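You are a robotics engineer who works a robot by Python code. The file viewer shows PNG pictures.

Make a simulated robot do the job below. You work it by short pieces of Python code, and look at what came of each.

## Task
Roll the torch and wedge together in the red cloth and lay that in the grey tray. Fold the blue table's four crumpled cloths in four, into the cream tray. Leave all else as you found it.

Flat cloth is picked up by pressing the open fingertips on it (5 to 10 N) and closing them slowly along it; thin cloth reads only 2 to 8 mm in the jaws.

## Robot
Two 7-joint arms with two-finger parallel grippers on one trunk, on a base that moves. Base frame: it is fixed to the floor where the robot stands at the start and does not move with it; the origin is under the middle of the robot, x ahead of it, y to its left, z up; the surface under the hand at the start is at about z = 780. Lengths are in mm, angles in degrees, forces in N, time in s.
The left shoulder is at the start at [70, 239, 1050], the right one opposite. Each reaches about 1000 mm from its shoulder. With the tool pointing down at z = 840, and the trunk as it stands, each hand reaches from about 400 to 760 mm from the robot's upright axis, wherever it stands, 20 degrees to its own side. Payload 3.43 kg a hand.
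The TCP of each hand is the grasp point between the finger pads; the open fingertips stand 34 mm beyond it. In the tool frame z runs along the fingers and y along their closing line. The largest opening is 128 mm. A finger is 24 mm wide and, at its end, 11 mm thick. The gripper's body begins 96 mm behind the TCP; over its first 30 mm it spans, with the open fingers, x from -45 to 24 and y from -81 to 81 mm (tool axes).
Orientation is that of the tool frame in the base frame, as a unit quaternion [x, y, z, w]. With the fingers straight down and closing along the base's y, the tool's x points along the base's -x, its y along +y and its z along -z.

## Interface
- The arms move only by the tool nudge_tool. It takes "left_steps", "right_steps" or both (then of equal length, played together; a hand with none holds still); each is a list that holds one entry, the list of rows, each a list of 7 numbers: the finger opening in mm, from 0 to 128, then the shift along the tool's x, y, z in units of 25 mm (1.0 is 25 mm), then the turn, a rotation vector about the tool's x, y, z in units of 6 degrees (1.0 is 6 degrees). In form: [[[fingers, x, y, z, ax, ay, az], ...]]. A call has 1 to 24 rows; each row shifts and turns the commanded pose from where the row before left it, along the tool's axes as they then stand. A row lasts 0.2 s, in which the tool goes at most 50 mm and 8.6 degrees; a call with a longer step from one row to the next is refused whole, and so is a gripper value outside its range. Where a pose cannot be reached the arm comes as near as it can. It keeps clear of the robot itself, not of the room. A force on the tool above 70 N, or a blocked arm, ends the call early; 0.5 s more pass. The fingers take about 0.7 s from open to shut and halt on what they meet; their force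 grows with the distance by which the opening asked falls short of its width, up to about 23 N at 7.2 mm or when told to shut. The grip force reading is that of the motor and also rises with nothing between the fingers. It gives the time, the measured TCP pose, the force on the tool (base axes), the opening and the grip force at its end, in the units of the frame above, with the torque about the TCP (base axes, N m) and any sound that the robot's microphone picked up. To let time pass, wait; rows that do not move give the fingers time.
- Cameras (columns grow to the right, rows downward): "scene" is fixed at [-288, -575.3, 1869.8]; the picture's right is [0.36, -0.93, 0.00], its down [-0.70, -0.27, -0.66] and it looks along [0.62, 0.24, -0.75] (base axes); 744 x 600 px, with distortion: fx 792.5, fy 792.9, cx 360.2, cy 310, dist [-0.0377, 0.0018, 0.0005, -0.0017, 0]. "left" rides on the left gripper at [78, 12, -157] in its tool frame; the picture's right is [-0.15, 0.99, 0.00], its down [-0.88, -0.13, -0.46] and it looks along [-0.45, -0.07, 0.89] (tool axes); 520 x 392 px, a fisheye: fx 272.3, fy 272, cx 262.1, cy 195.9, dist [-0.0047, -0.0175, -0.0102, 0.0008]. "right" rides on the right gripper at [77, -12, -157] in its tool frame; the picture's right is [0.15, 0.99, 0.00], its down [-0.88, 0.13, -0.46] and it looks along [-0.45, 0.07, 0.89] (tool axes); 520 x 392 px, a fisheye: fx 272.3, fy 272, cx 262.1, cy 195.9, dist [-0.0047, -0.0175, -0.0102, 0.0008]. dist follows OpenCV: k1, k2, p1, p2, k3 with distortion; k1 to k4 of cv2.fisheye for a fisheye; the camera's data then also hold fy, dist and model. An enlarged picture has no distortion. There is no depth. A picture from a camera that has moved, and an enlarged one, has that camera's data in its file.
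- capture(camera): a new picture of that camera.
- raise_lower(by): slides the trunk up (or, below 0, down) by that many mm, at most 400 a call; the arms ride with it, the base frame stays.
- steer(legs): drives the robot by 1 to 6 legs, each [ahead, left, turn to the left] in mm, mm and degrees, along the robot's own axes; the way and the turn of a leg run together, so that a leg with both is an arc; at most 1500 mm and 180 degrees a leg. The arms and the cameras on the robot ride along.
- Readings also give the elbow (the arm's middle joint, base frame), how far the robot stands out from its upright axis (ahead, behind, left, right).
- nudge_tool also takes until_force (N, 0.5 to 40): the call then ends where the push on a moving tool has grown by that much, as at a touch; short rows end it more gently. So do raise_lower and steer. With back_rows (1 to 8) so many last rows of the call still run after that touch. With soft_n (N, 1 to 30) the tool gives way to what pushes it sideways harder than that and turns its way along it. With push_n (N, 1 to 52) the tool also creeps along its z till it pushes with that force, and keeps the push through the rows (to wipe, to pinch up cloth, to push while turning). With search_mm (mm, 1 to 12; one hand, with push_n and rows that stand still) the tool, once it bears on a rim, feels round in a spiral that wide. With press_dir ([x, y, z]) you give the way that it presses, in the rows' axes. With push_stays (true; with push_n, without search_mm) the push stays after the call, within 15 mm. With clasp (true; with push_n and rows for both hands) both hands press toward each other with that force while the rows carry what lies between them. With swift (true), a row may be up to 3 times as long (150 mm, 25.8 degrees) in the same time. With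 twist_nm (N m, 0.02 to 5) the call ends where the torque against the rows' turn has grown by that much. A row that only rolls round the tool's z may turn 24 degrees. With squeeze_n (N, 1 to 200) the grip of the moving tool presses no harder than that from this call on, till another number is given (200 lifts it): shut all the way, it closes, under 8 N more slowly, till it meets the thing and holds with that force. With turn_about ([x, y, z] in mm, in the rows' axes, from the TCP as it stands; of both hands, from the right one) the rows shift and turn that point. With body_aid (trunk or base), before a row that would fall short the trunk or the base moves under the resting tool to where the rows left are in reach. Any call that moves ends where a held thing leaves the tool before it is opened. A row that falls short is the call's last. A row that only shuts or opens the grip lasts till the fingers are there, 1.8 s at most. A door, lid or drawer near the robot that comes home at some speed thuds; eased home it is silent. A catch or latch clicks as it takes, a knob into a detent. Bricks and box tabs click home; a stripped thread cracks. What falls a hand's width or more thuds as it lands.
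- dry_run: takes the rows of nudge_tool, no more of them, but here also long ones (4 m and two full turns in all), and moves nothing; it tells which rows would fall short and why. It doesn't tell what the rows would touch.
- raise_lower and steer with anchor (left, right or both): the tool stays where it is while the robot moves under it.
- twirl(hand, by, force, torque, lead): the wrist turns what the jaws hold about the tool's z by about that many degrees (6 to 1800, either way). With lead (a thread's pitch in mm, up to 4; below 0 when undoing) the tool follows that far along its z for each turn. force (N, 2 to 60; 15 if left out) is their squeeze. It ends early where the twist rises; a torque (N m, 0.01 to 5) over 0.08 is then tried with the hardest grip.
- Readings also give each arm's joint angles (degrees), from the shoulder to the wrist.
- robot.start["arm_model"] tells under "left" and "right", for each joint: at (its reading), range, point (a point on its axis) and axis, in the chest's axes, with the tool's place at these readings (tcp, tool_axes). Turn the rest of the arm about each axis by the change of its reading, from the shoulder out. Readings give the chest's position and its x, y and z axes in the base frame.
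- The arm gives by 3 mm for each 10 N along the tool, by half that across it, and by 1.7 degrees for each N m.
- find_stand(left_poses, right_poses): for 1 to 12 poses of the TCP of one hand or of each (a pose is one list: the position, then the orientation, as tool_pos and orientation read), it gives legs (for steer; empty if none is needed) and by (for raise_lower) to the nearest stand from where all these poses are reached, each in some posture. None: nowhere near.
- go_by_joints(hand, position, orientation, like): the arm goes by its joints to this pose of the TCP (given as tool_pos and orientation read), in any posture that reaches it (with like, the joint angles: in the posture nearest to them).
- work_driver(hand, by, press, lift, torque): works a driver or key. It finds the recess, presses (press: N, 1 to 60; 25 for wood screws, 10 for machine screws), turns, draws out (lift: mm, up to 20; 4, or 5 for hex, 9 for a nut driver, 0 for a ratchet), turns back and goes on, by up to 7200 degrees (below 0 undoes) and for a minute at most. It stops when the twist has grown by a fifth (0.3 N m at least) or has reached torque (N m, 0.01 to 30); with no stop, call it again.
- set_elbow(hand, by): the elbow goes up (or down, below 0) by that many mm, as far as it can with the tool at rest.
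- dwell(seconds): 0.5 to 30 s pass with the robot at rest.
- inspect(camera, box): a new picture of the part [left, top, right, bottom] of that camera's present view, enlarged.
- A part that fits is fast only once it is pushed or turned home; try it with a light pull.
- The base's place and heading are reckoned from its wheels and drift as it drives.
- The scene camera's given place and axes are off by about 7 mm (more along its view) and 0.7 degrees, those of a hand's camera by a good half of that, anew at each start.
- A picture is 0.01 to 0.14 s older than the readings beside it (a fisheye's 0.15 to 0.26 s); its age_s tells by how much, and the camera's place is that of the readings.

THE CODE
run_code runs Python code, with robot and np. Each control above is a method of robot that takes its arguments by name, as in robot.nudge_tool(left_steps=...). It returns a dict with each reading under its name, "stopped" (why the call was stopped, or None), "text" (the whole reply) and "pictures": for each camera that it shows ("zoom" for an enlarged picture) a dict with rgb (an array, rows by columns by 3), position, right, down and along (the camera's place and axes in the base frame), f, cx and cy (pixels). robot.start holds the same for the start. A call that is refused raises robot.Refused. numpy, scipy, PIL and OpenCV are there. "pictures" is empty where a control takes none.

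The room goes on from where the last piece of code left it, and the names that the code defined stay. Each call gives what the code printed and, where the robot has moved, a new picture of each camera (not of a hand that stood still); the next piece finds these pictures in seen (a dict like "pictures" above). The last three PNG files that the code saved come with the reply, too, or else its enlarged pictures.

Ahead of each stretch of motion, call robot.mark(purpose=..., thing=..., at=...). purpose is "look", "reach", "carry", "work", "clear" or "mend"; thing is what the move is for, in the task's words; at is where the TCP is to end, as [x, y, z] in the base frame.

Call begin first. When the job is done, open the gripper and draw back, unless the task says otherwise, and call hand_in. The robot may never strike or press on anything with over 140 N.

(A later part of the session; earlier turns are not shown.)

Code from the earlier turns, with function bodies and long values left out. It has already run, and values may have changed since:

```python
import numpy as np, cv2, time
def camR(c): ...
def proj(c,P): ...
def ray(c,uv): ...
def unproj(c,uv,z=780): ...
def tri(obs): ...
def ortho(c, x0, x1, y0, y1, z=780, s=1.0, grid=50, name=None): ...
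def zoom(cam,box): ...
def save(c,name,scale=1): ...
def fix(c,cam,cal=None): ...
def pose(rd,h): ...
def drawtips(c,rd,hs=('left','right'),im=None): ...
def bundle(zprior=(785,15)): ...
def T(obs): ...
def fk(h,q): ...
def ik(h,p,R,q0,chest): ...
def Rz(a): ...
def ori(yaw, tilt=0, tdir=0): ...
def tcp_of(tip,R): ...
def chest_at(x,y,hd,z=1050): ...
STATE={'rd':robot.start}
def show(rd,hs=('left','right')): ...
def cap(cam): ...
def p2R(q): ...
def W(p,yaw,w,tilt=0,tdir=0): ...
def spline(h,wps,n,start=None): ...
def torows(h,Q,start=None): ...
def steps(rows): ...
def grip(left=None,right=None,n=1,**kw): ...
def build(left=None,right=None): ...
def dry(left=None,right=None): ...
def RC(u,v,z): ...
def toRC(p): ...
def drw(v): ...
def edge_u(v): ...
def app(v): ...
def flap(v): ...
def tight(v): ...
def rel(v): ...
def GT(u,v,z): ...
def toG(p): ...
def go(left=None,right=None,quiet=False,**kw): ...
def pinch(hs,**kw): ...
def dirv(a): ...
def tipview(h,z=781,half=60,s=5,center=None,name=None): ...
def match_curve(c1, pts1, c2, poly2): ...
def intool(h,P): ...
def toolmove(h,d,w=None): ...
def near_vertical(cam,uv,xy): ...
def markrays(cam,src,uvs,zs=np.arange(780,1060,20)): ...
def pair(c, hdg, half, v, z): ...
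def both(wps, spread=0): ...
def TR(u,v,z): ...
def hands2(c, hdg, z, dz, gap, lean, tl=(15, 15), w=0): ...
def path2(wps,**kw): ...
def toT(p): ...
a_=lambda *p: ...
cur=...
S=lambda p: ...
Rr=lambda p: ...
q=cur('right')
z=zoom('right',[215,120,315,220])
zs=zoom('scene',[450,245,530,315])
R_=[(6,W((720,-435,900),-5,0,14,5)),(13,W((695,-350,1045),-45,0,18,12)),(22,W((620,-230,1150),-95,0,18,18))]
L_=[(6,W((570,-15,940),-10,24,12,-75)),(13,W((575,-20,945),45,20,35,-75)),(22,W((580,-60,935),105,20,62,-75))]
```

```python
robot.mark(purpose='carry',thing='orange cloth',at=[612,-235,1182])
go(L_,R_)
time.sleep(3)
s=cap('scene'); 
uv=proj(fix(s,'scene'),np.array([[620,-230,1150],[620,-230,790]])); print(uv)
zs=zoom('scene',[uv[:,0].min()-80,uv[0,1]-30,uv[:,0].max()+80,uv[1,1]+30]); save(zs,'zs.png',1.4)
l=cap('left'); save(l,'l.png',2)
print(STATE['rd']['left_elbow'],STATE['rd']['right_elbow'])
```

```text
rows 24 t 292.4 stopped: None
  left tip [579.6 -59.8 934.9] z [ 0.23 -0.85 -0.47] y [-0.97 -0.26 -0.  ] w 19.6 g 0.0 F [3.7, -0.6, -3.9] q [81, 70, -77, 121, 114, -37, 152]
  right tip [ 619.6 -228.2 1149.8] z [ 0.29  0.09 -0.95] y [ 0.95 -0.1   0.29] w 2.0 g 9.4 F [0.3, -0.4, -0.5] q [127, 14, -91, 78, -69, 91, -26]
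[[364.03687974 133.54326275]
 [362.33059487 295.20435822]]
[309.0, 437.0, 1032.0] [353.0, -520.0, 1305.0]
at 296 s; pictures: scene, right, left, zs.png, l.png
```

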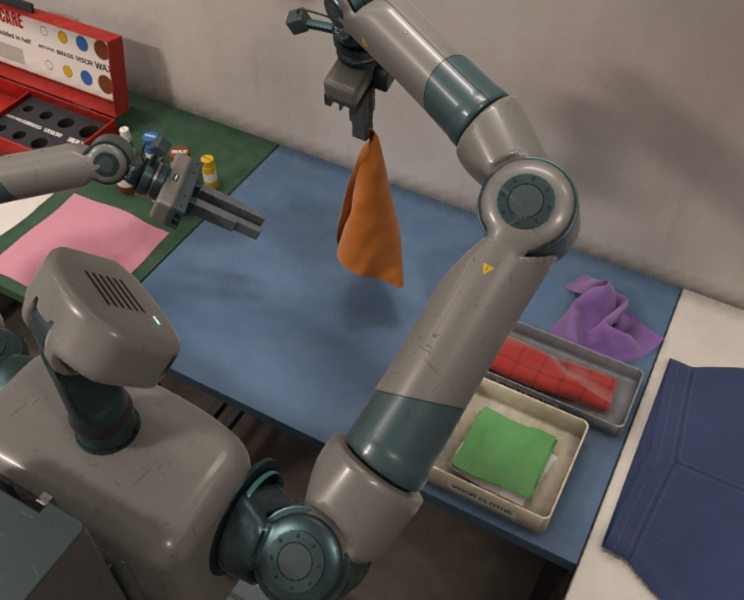

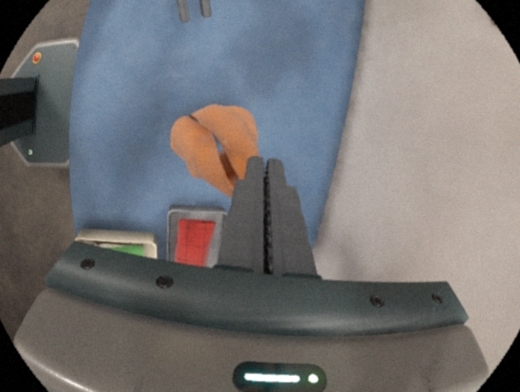

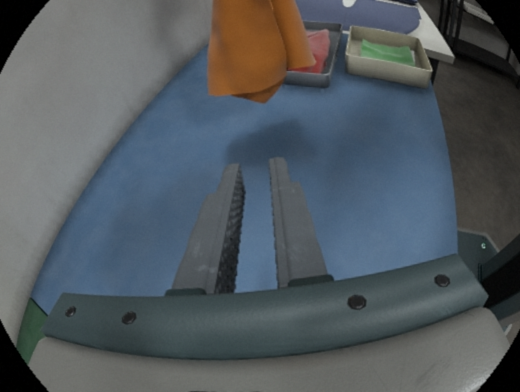

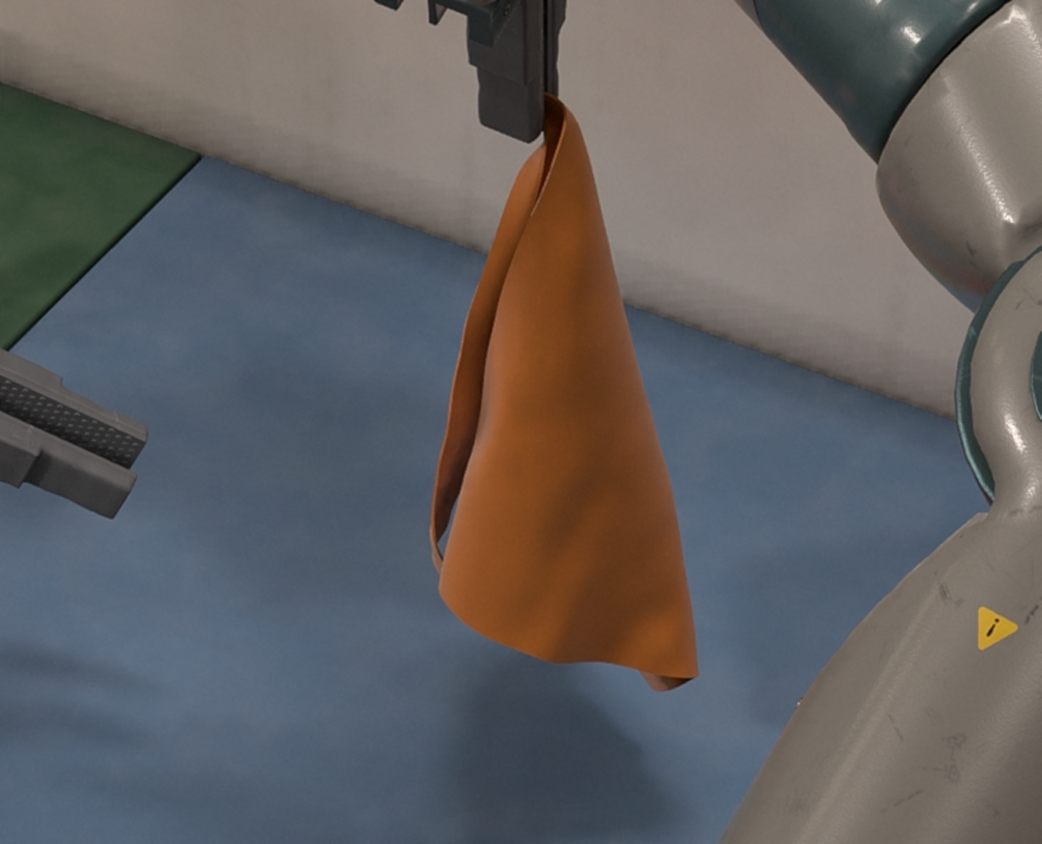

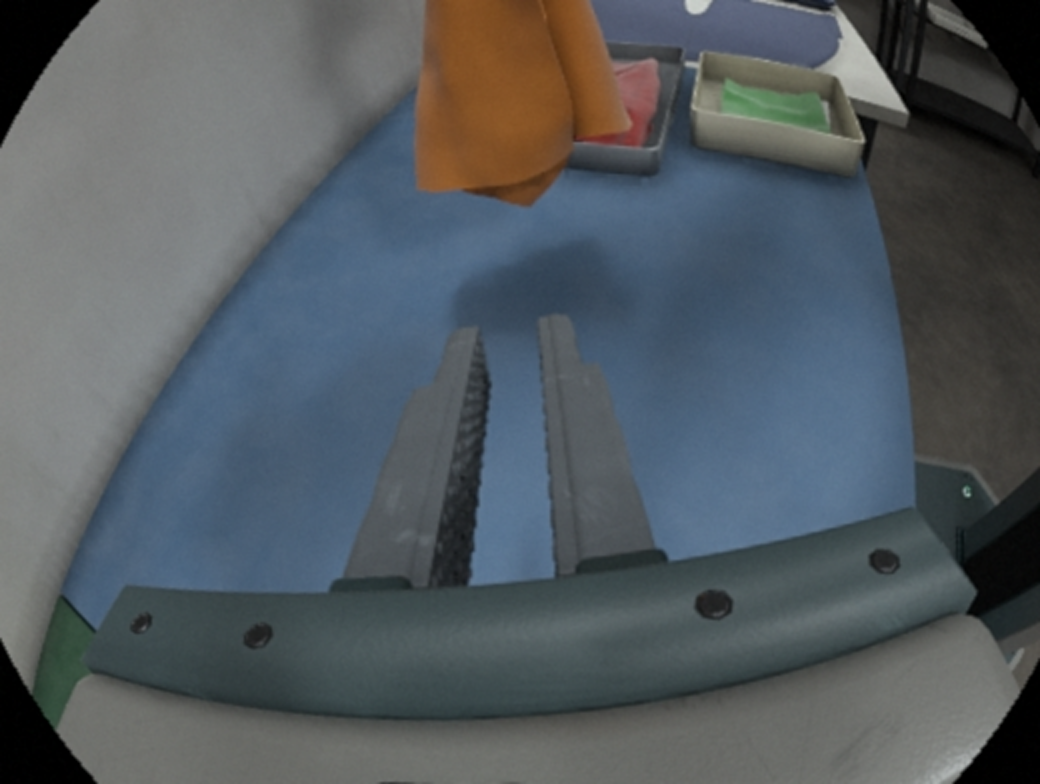

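```python
zl=zoom('left',[195,0,325,115]); save(zl,'zl.png',1.8)
zr=zoom('right',[160,90,275,205]); save(zr,'zr.png',2)
zt=zoom('scene',[425,370,595,535]); save(zt,'zt.png',1.4)
```

```text
at 296 s; pictures: zl.png, zr.png, zt.png
```

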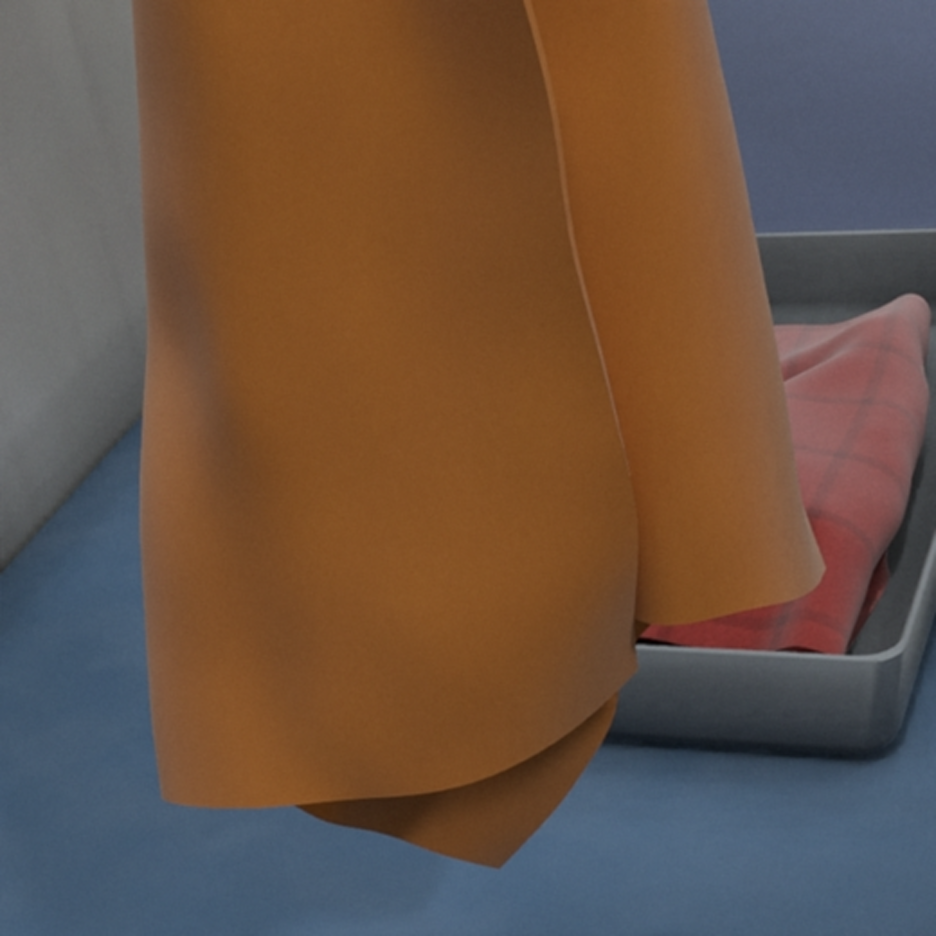

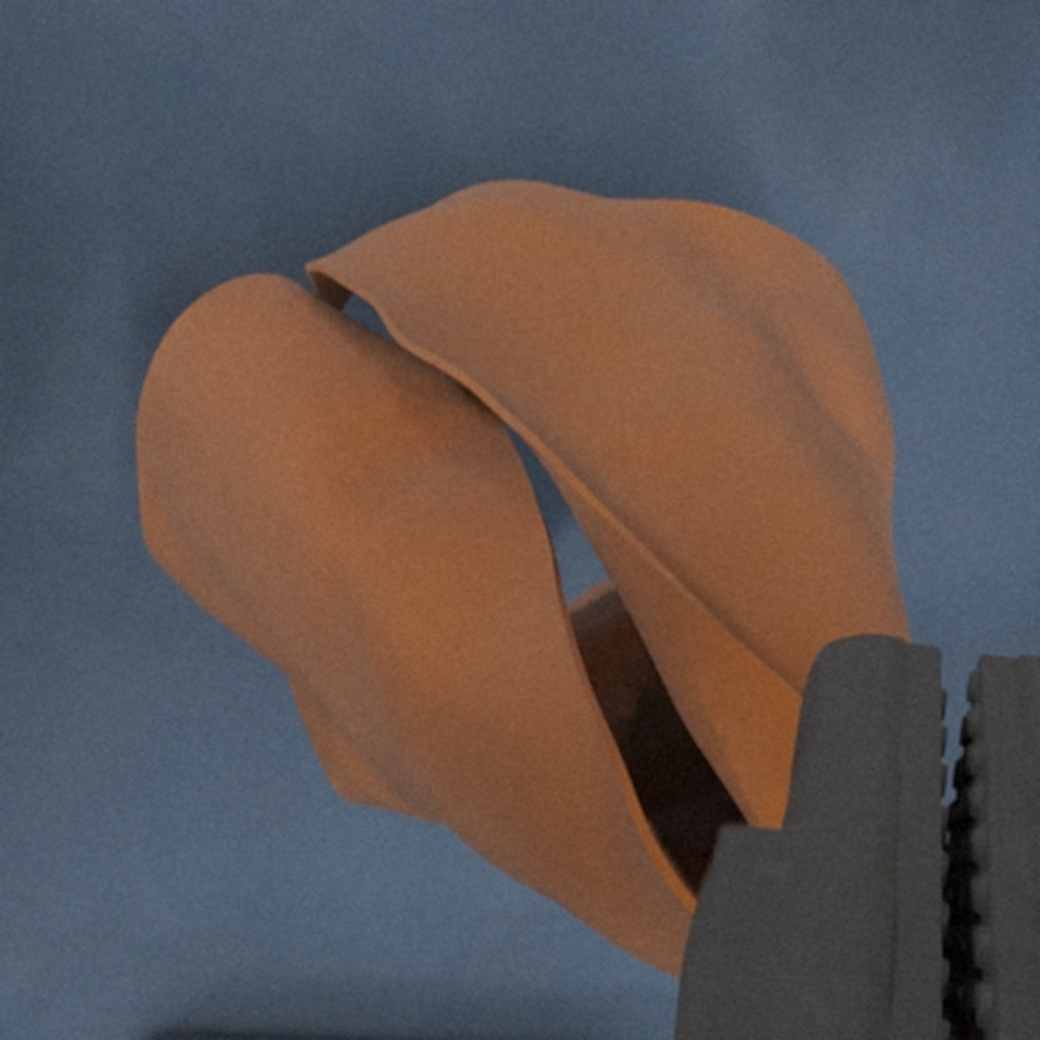

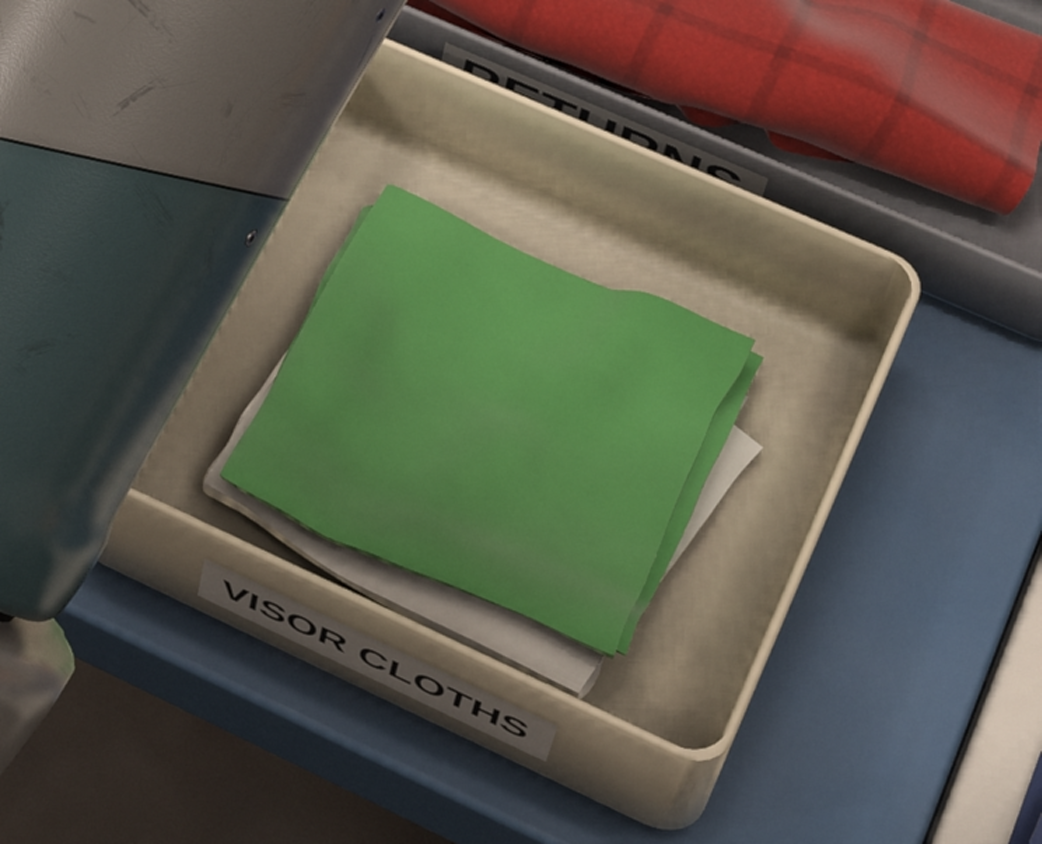

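```python
zlf=fix(zl,'left'); zrf=fix(zr,'right'); zsf=fix(zs,'scene')
Lp=lambda p:np.array(p)/1.8
np.set_printoptions(suppress=True)
# far flap's edge
edgeL=[(528,0),(552,110),(572,230),(603,370),(630,470),(638,540),(636,668)]
print('far edge (scene)',match_curve(zlf,[Lp(p) for p in edgeL],zsf,[S(p) for p in [(544,145),(520,175),(490,250),(465,330),(448,430),(435,500),(432,540),(440,575)]]))
print('far edge (right)',match_curve(zlf,[Lp(p) for p in edgeL],zrf,[Rr(p) for p in [(800,695),(690,590),(570,470),(470,385),(400,340),(375,303),(310,268),(320,295),(340,308)]]))
for p in [(662,690),(697,677),(552,661)]:
    print(p,T([(zlf,Lp((500,867))),(zsf,S(p))]))
print('low', T([(zlf,Lp((500,867))),(zrf,Rr((608,580)))]))
im=markrays(zsf,zlf,[Lp((500,867)),Lp((636,668)),Lp((165,800)),Lp((823,572))],zs=np.arange(800,1000,10)); save(im,'m1.png',1.4)
im=markrays(zrf,zlf,[Lp((500,867)),Lp((636,668)),Lp((165,800)),Lp((823,572))],zs=np.arange(800,1000,10)); save(im,'m2.png',2)
```

```text
far edge (scene) [[ 587.5 -212.1 1023.3    0.1]
 [ 585.3 -211.1 1011.7    0.1]
 [ 583.4 -209.6  998.     0.1]
 [ 579.8 -207.8  980.3    0. ]
 [ 576.3 -207.1  966.     0. ]
 [ 575.5 -206.7  955.1    0. ]
 [ 577.2 -208.3  932.     0. ]]
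far edge (right) [[ 586.7 -207.6 1024.4    0. ]
 [ 584.5 -206.9 1012.9    0. ]
 [ 582.3 -203.7 1000.     0. ]
 [ 578.9 -202.6  982.4    0. ]
 [ 575.9 -204.7  967.1    0. ]
 [ 575.1 -202.4  957.3    0.3]
 [ 576.8 -205.6  933.6    0. ]]
(662, 690) (array([ 633.8, -295.5,  827.2]), [2.8, 2.8])
(697, 677) (array([ 641.6, -306.7,  824.3]), [9.6, 9.6])
(552, 661) (array([ 616.3, -250.3,  855.4]), [4.2, 4.2])
low (array([ 634.9, -280.3,  836.2]), [7.0, 7.0])
at 296 s; pictures: m1.png, m2.png
```

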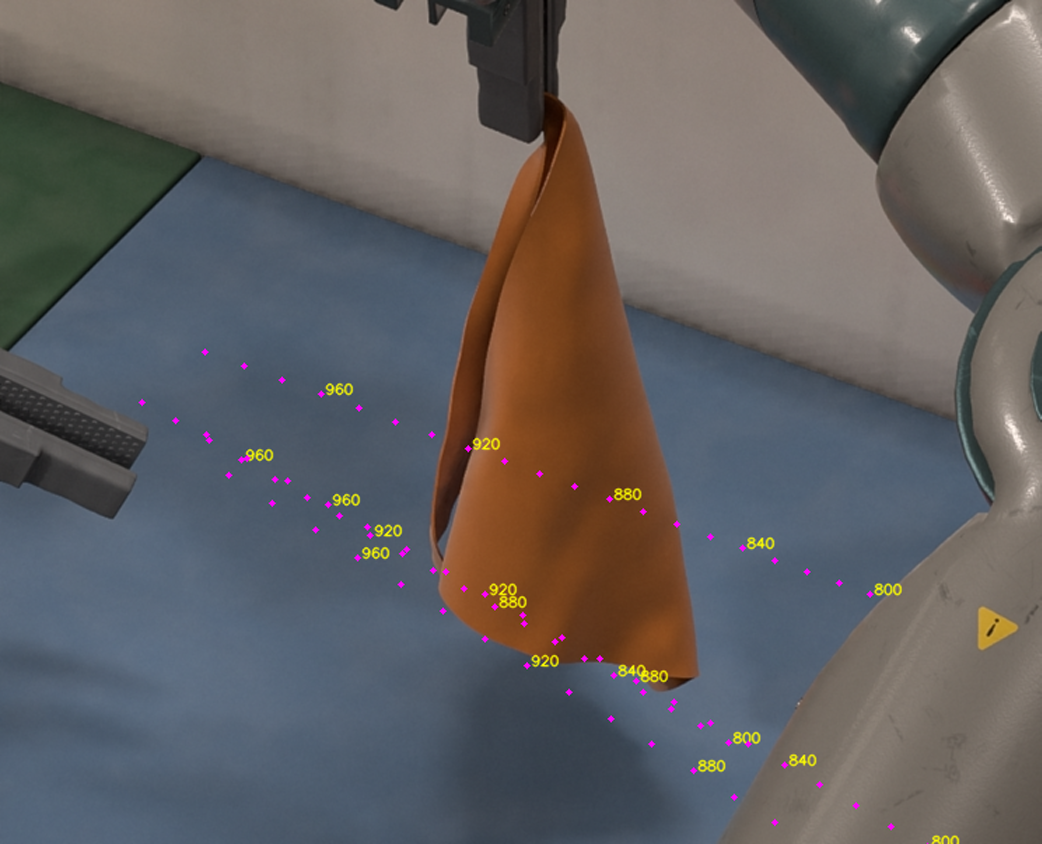

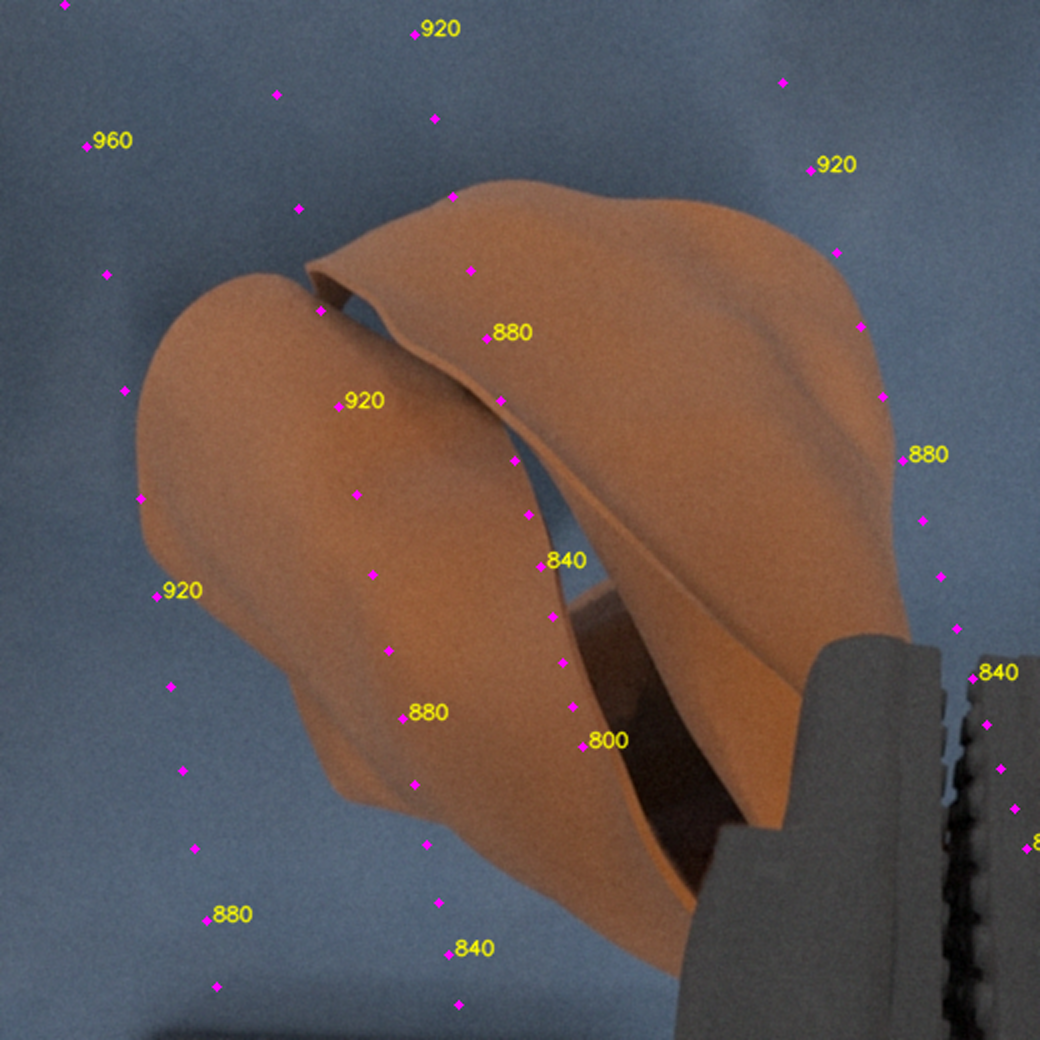

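```python
sil=[(310,268),(360,240),(430,208),(480,184),(520,180),(570,188),(620,199),(700,202),(770,222),(830,262),(865,320),(890,420),(892,520)]
print('far bottom',match_curve(zlf,[Lp(p) for p in [(620,690),(600,710),(540,750),(470,782),(400,796),(300,805),(220,806),(168,800)]],zrf,[Rr(p) for p in sil]))
sil2=[(400,345),(320,297),(270,274),(220,285),(170,325),(140,400),(138,480),(148,545),(200,603),(280,665)]
print('near bottom (right)',match_curve(zlf,[Lp(p) for p in [(645,623),(690,622),(750,610),(800,596),(823,572)]],zrf,[Rr(p) for p in sil2[:8]]))
print('near bottom (scene)',match_curve(zlf,[Lp(p) for p in [(645,623),(690,622),(750,610),(800,596),(823,572)]],zsf,[S(p) for p in [(442,560),(440,590),(455,615),(490,640),(550,661)]]))
ortho(zrf,530,690,-310,-170,z=935,s=6,grid=10,name='o.png')
zs2=zoom('scene',[325,215,365,275]); save(zs2,'zs2.png',1.5)
zl2=zoom('left',[260,45,320,105]); save(zl2,'zl2.png',1.6)
print(zlf['position'],zrf['position'])
print([ (j['at'],j['range']) for j in robot.start['arm_model']['left']['joints']] if 'joints' in robot.start['arm_model']['left'] else robot.start['arm_model']['left'].keys())
```

```text
far bottom [[ 579.4 -202.9  931.1    0. ]
 [ 582.9 -201.3  928.4    0. ]
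 [ 593.6 -196.7  923.6    0. ]
 [ 606.  -191.   920.9    0. ]
 [ 619.9 -191.1  918.     0. ]
 [ 641.  -193.2  914.7    0. ]
 [ 659.1 -196.4  912.3    0. ]
 [ 675.9 -207.9  905.8    0. ]]
near bottom (right) [[ 575.  -207.2  940.8    0. ]
 [ 567.  -205.3  941.8    0. ]
 [ 557.2 -210.2  940.9    0. ]
 [ 549.5 -222.   936.7    0. ]
 [ 546.4 -239.2  931.9    0. ]]
near bottom (scene) [[ 575.6 -210.8  938.8    0. ]
 [ 568.  -213.4  937.3    0. ]
 [ 557.9 -218.7  936.3    0. ]
 [ 550.6 -241.9  926.1    0. ]
 [ 546.8 -244.6  929.3    0.2]]
[ 534.11227168   54.34595731 1085.02225086] [ 558.76390738 -169.95183457 1331.08224923]
dict_keys(['at', 'range', 'point', 'axis', 'slides', 'tcp', 'tool_axes'])
at 296 s; pictures: o.png, zs2.png, zl2.png
```

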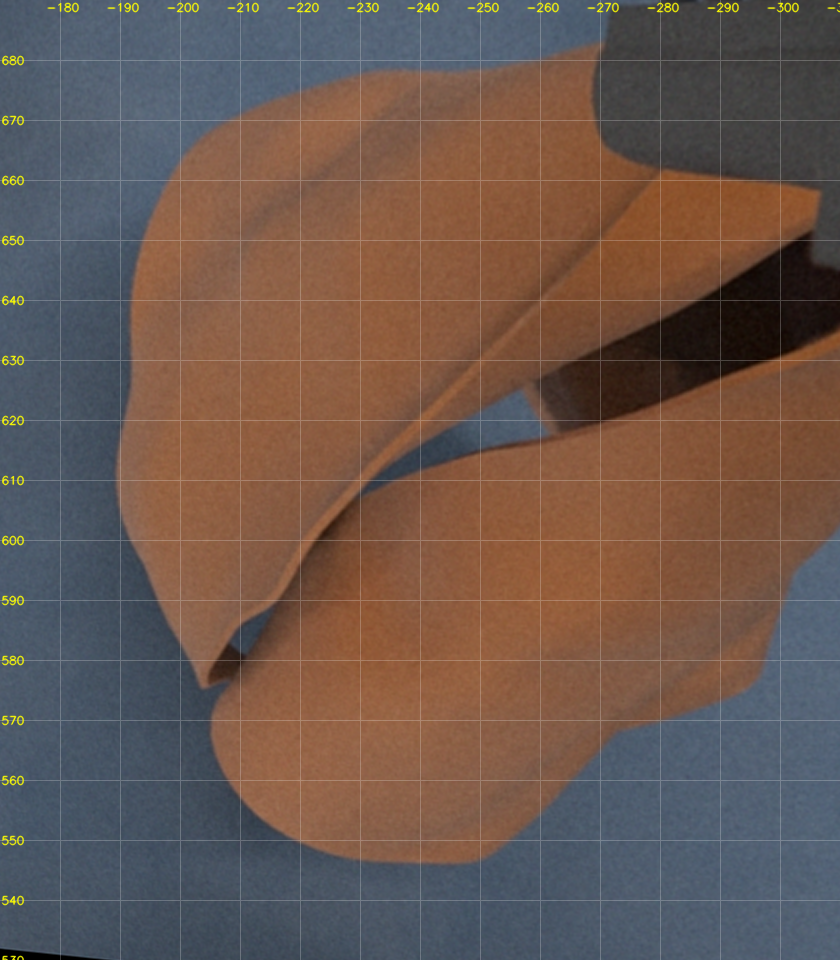

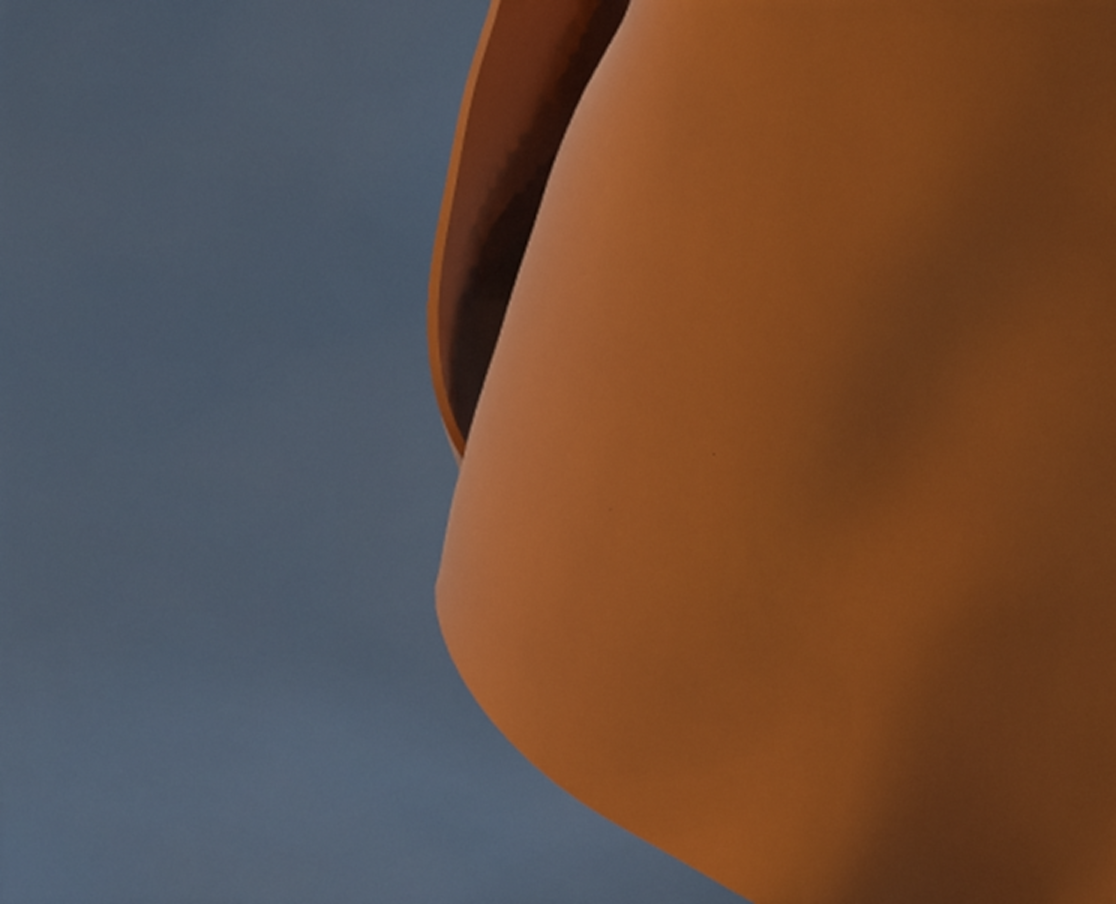

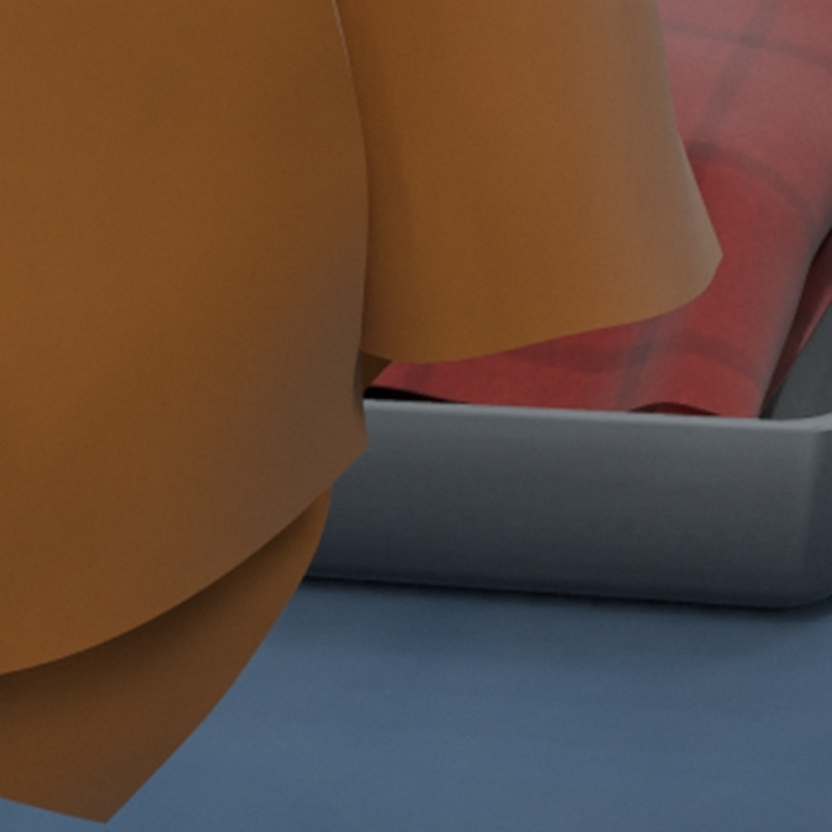

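```python
print(robot.start['arm_model']['left']['range'],robot.start['arm_model']['right']['range'])
R_=[(14,W((600,-225,1200),-180,0,18,18))]
L_=[(14,W(np.array((610,-181,972))-85*dirv(-63),117,36,88,-63))]
dry(L_,R_)
```

```text
[[-66.0, 170.0], [-23.0, 147.0], [-147.0, 147.0], [2.0, 144.0], [-164.0, 164.0], [-115.0, 115.0], [-172.0, 172.0]] [[-66.0, 170.0], [-23.0, 147.0], [-147.0, 147.0], [2.0, 144.0], [-164.0, 164.0], [-115.0, 115.0], [-172.0, 172.0]]
14 rows every row is in reach
at 296 s; pictures: scene
```

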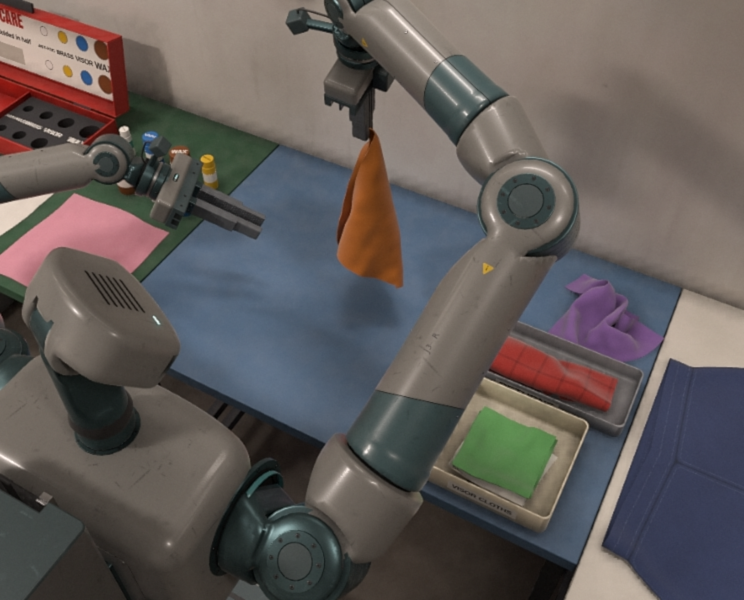

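```python
robot.mark(purpose='reach',thing='second corner of the orange cloth',at=[556,-75,973])
go(L_,R_)
time.sleep(3.5)
s=fix(cap('scene'),'scene'); l=fix(cap('left'),'left'); r=fix(cap('right'),'right')
P=np.array([610,-181,985]); u=proj(s,P); zs=zoom('scene',[u[0]-35,u[1]-55,u[0]+75,u[1]+45]); save(zs,'zs.png',1.4)
u=proj(l,P); zl=zoom('left',[u[0]-80,max(u[1]-90,0),u[0]+80,u[1]+70]); save(zl,'zl.png',1.8)
u=proj(r,np.array([600,-225,985])); print(u); zr=zoom('right',[u[0]-65,u[1]-65,u[0]+65,u[1]+65]); save(zr,'zr.png',1.8)
print(STATE['rd']['left_elbow'],STATE['rd']['right_elbow'])
```

```text
rows 14 t 301.1 stopped: None
  left tip [ 571.6 -104.4  972.7] z [ 0.45 -0.89 -0.04] y [-0.89 -0.45  0.  ] w 34.4 g 0.0 F [5.8, -0.5, -5.1] q [96, 69, -110, 133, 123, 13, 139]
  right tip [ 600.2 -224.8 1199.8] z [ 0.29  0.09 -0.95] y [ 0.01 -1.   -0.09] w 2.0 g 9.3 F [-0.2, 0.2, -1.0] q [137, 12, -100, 73, -57, 89, 54]
[270.2852615  161.66595125]
[311.0, 436.0, 1060.0] [311.0, -501.0, 1359.0]
at 303 s; pictures: scene, right, left, zs.png, zl.png, zr.png
```

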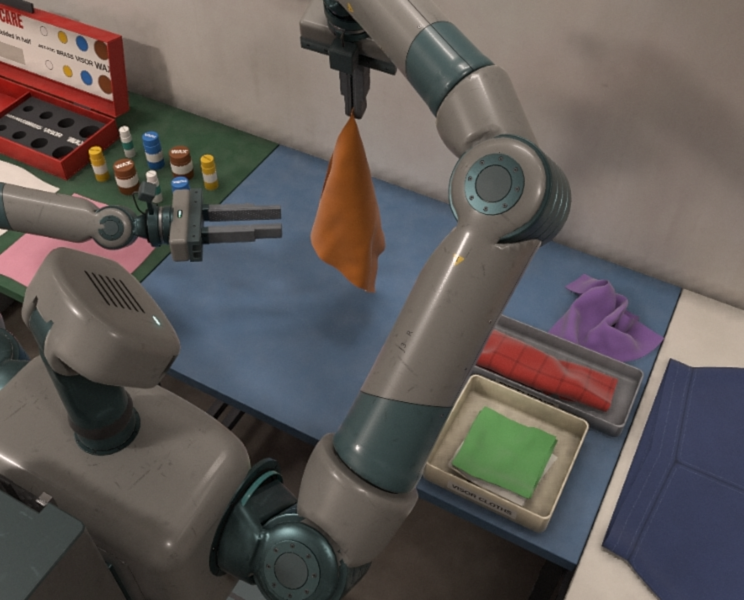

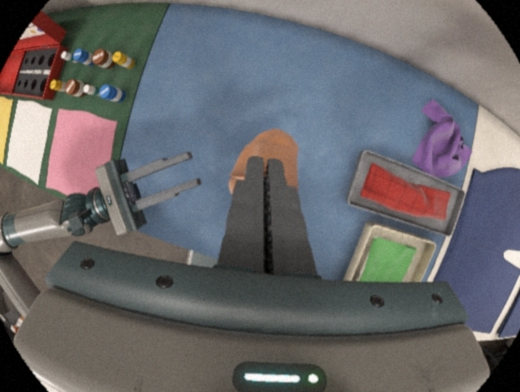

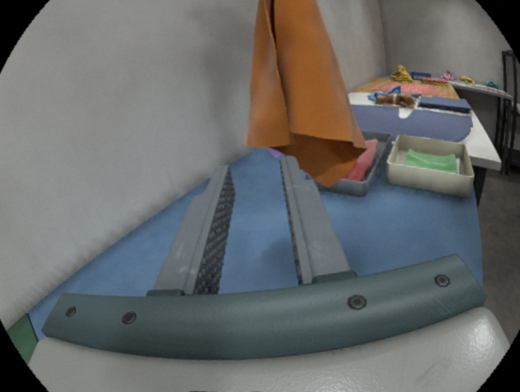

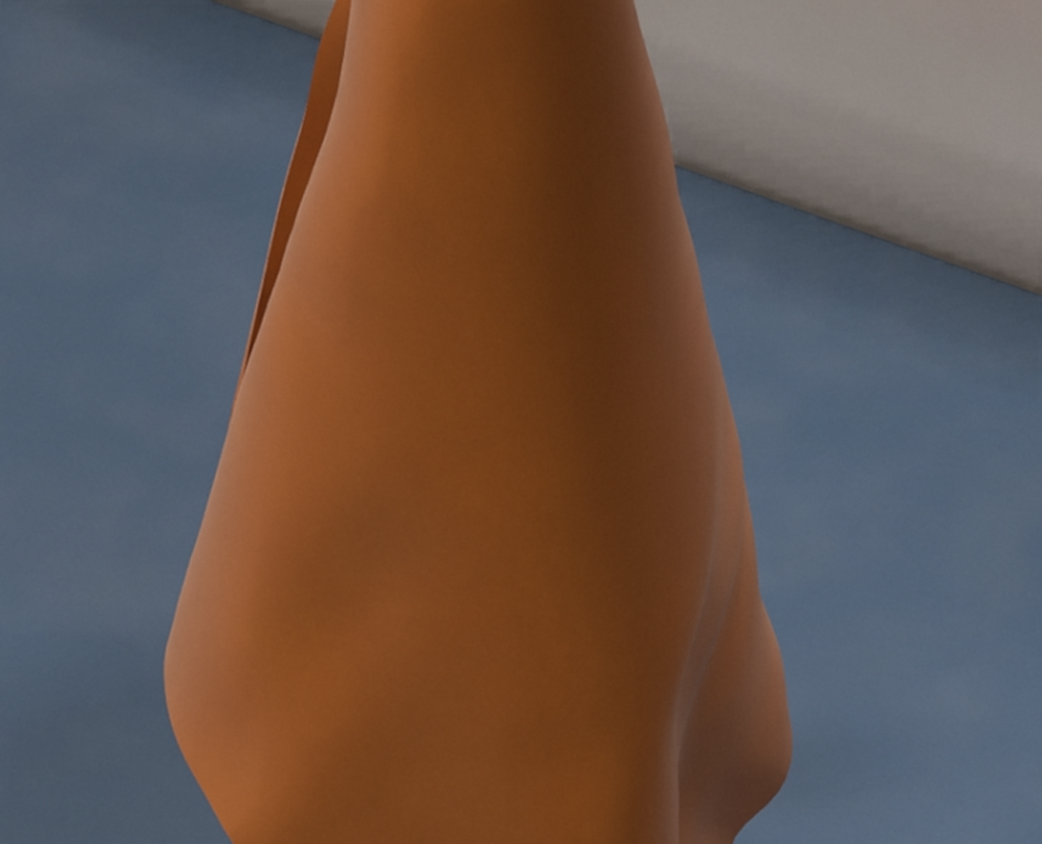

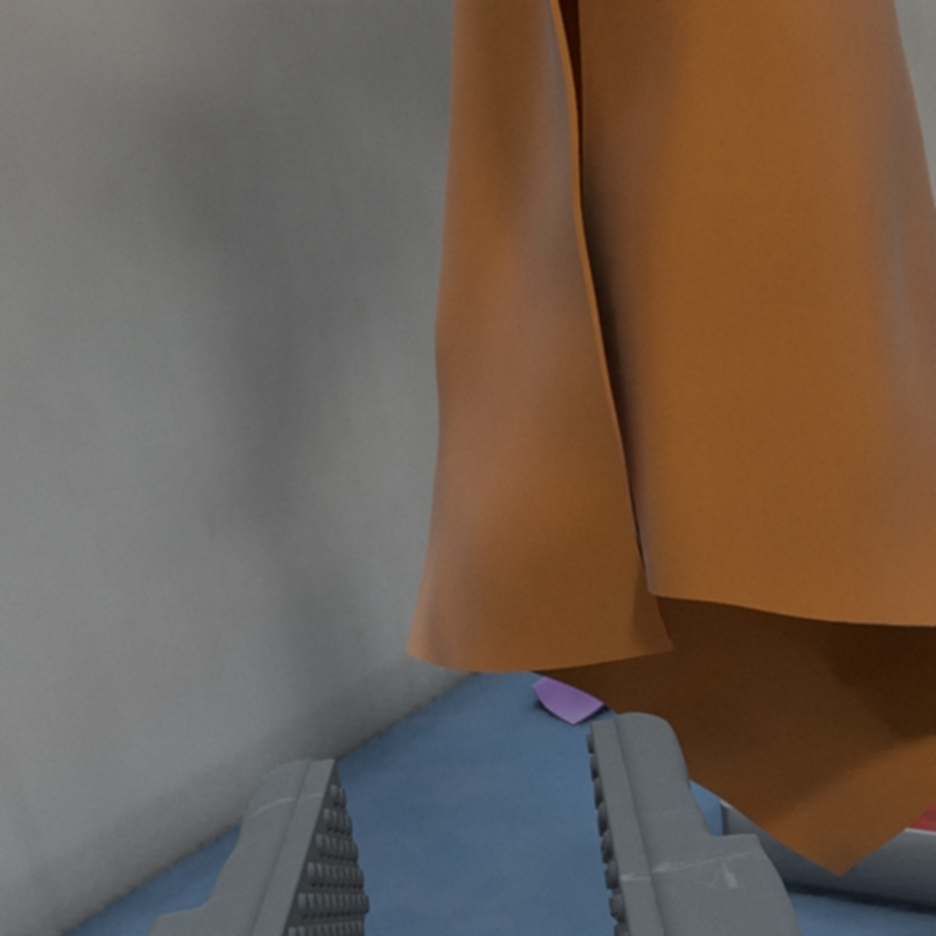

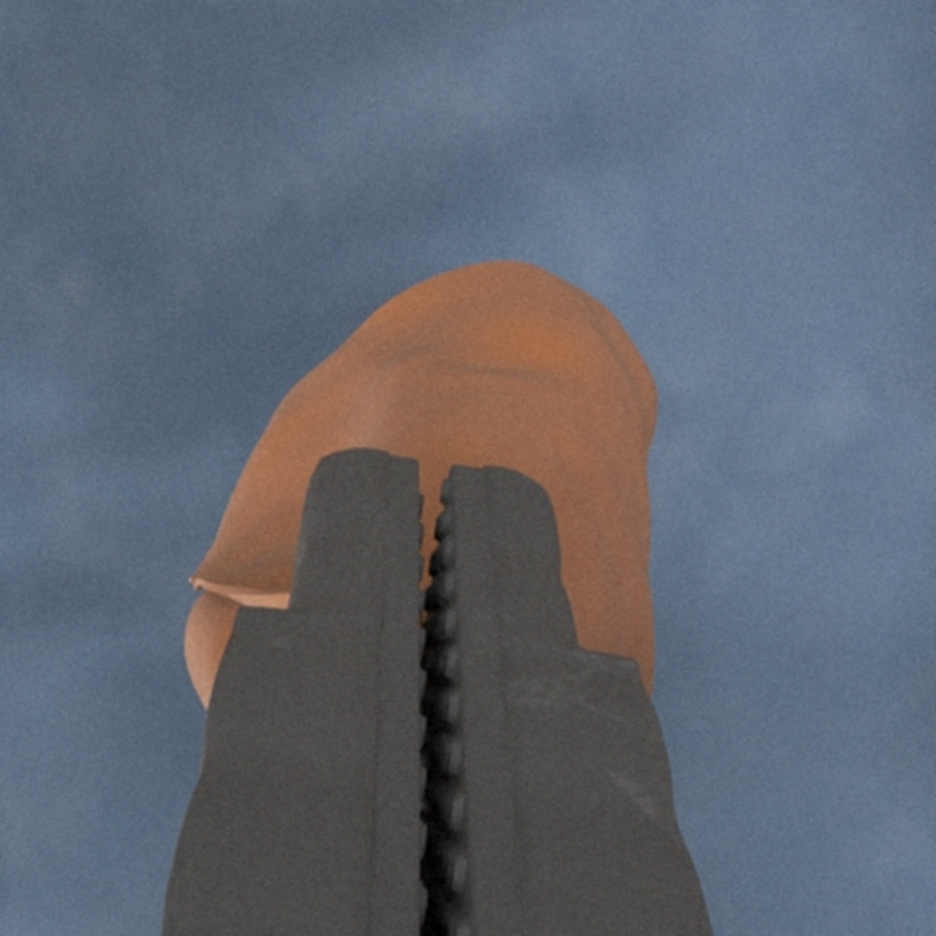

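```python
zlf=fix(zl,'left'); zrf=fix(zr,'right'); zsf=fix(zs,'scene')
print('corner',T([(zlf,Lp((672,650))),(zrf,Lp((190,580)))]))
sil=[(190,580),(215,540),(245,465),(280,405),(300,378),(335,352),(390,300),(440,273),(500,261)]
print('far bottom',match_curve(zlf,[Lp(p) for p in [(640,655),(600,662),(560,668),(500,671),(450,667),(410,654)]],zrf,[Lp(p) for p in sil]))
print('edge',match_curve(zlf,[Lp(p) for p in [(660,620),(648,580),(635,520),(620,440),(600,340)]],zrf,[Lp(p) for p in [(190,580),(205,584),(240,590),(290,596)]]))
print('near bottom',match_curve(zlf,[Lp(p) for p in [(660,596),(700,600),(750,608),(800,617),(850,622)]],zrf,[Lp(p) for p in [(205,590),(190,612),(184,645),(190,680),(208,710)]]))
zs2=zoom('scene',[300,200,360,275]); zs2f=fix(zs2,'scene')
im=markrays(zs2f,zlf,[Lp((672,650)),Lp((660,596)),Lp((750,608)),Lp((850,622))],zs=np.arange(940,1020,5)); save(im,'m1.png',1.4)
ortho(zrf,540,700,-290,-150,z=980,s=6,grid=10,name='o.png')
zl2=zoom('left',[262,115,322,175]); save(zl2,'zl2.png',1.6)
```

```text
corner (array([ 566.5, -166.2,  976.2]), [2.3, 2.3])
far bottom [[ 570.  -165.8  975.8    0. ]
 [ 579.7 -169.7  972.9    0. ]
 [ 588.8 -171.7  970.8    0. ]
 [ 604.4 -176.6  968.1    0. ]
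 [ 621.4 -186.2  965.     0. ]
 [ 647.3 -211.7  958.2    0. ]]
edge [[ 568.6 -173.   979.6    0. ]
 [ 569.5 -171.6  987.3    0. ]
 [ 570.8 -171.6  997.7    0. ]
 [ 572.4 -172.5 1010.8    0. ]
 [ 574.4 -173.3 1026.5    0. ]]
near bottom [[ 566.9 -169.9  985.     0. ]
 [ 558.8 -167.5  985.     0. ]
 [ 550.4 -168.2  983.4    0. ]
 [ 543.  -171.5  980.7    0. ]
 [ 537.4 -174.3  978.4    2. ]]
at 303 s; pictures: m1.png, o.png, zl2.png
```

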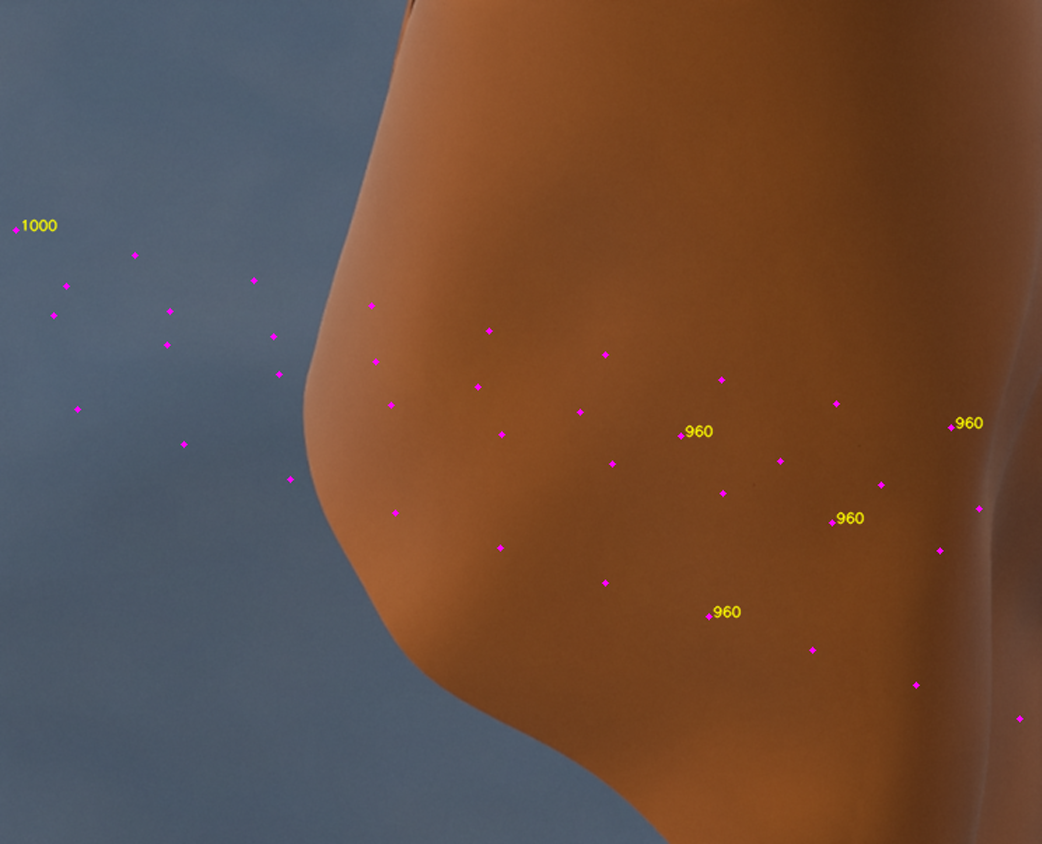

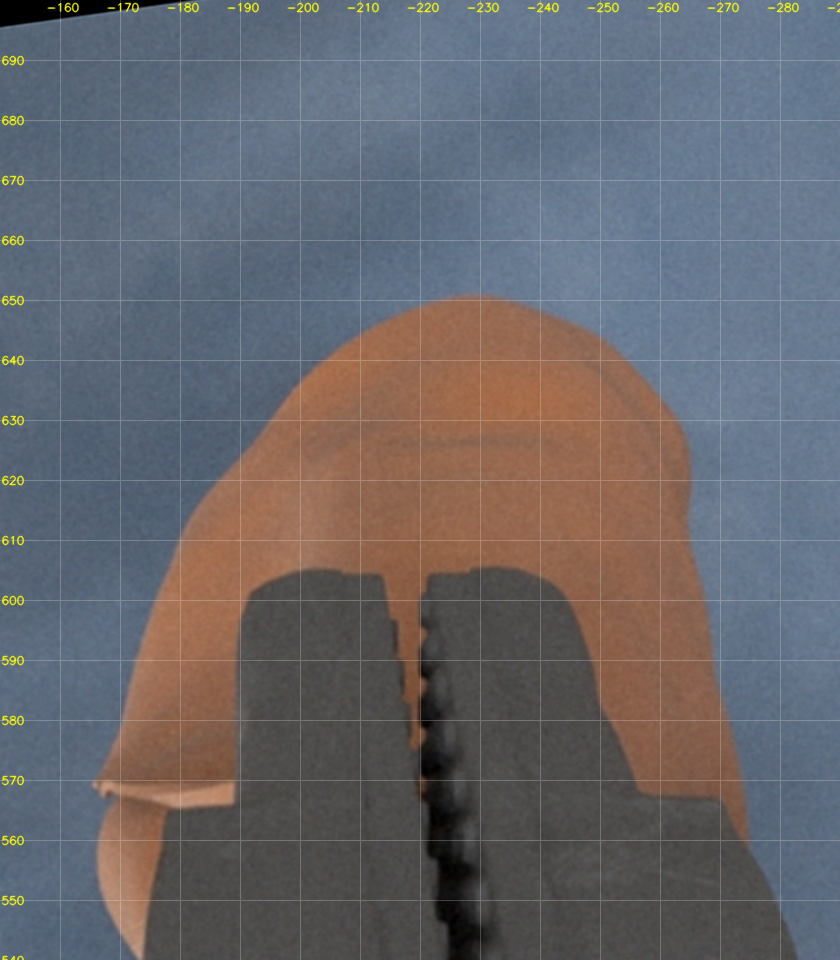

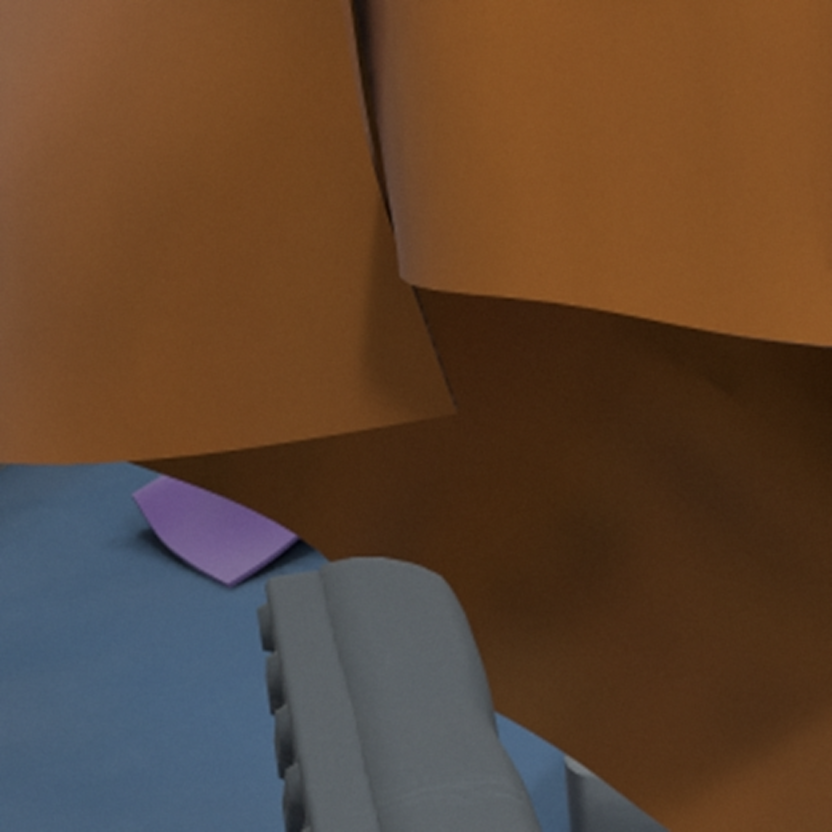

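```python
u=proj(r,np.array([570,-175,980])); zr2=zoom('right',[u[0]-16,u[1]-16,u[0]+16,u[1]+16]); save(zr2,'zr2.png',1.6)
zl2f=fix(zl2,'left')
print(T([(zl2f,np.array((400,278))/1.6),(zrf,Lp((190,580)))]))
for z in (980,975,970,965,960): print(z,unproj(zl2f,np.array((457,412))/1.6,z).round(1))
zl3=zoom('left',[235,0,375,190]); save(zl3,'zl3.png',2.2)
zs3=zoom('scene',[300,105,400,300]); save(zs3,'zs3.png',1.5)
```

```text
(array([ 568.9, -167.3,  986.5]), [1.0, 1.0])
980 [ 560.3 -157.2  980. ]
975 [ 565.8 -170.8  975. ]
970 [ 571.2 -184.4  970. ]
965 [ 576.7 -198.   965. ]
960 [ 582.1 -211.6  960. ]
at 303 s; pictures: zr2.png, zl3.png, zs3.png
```

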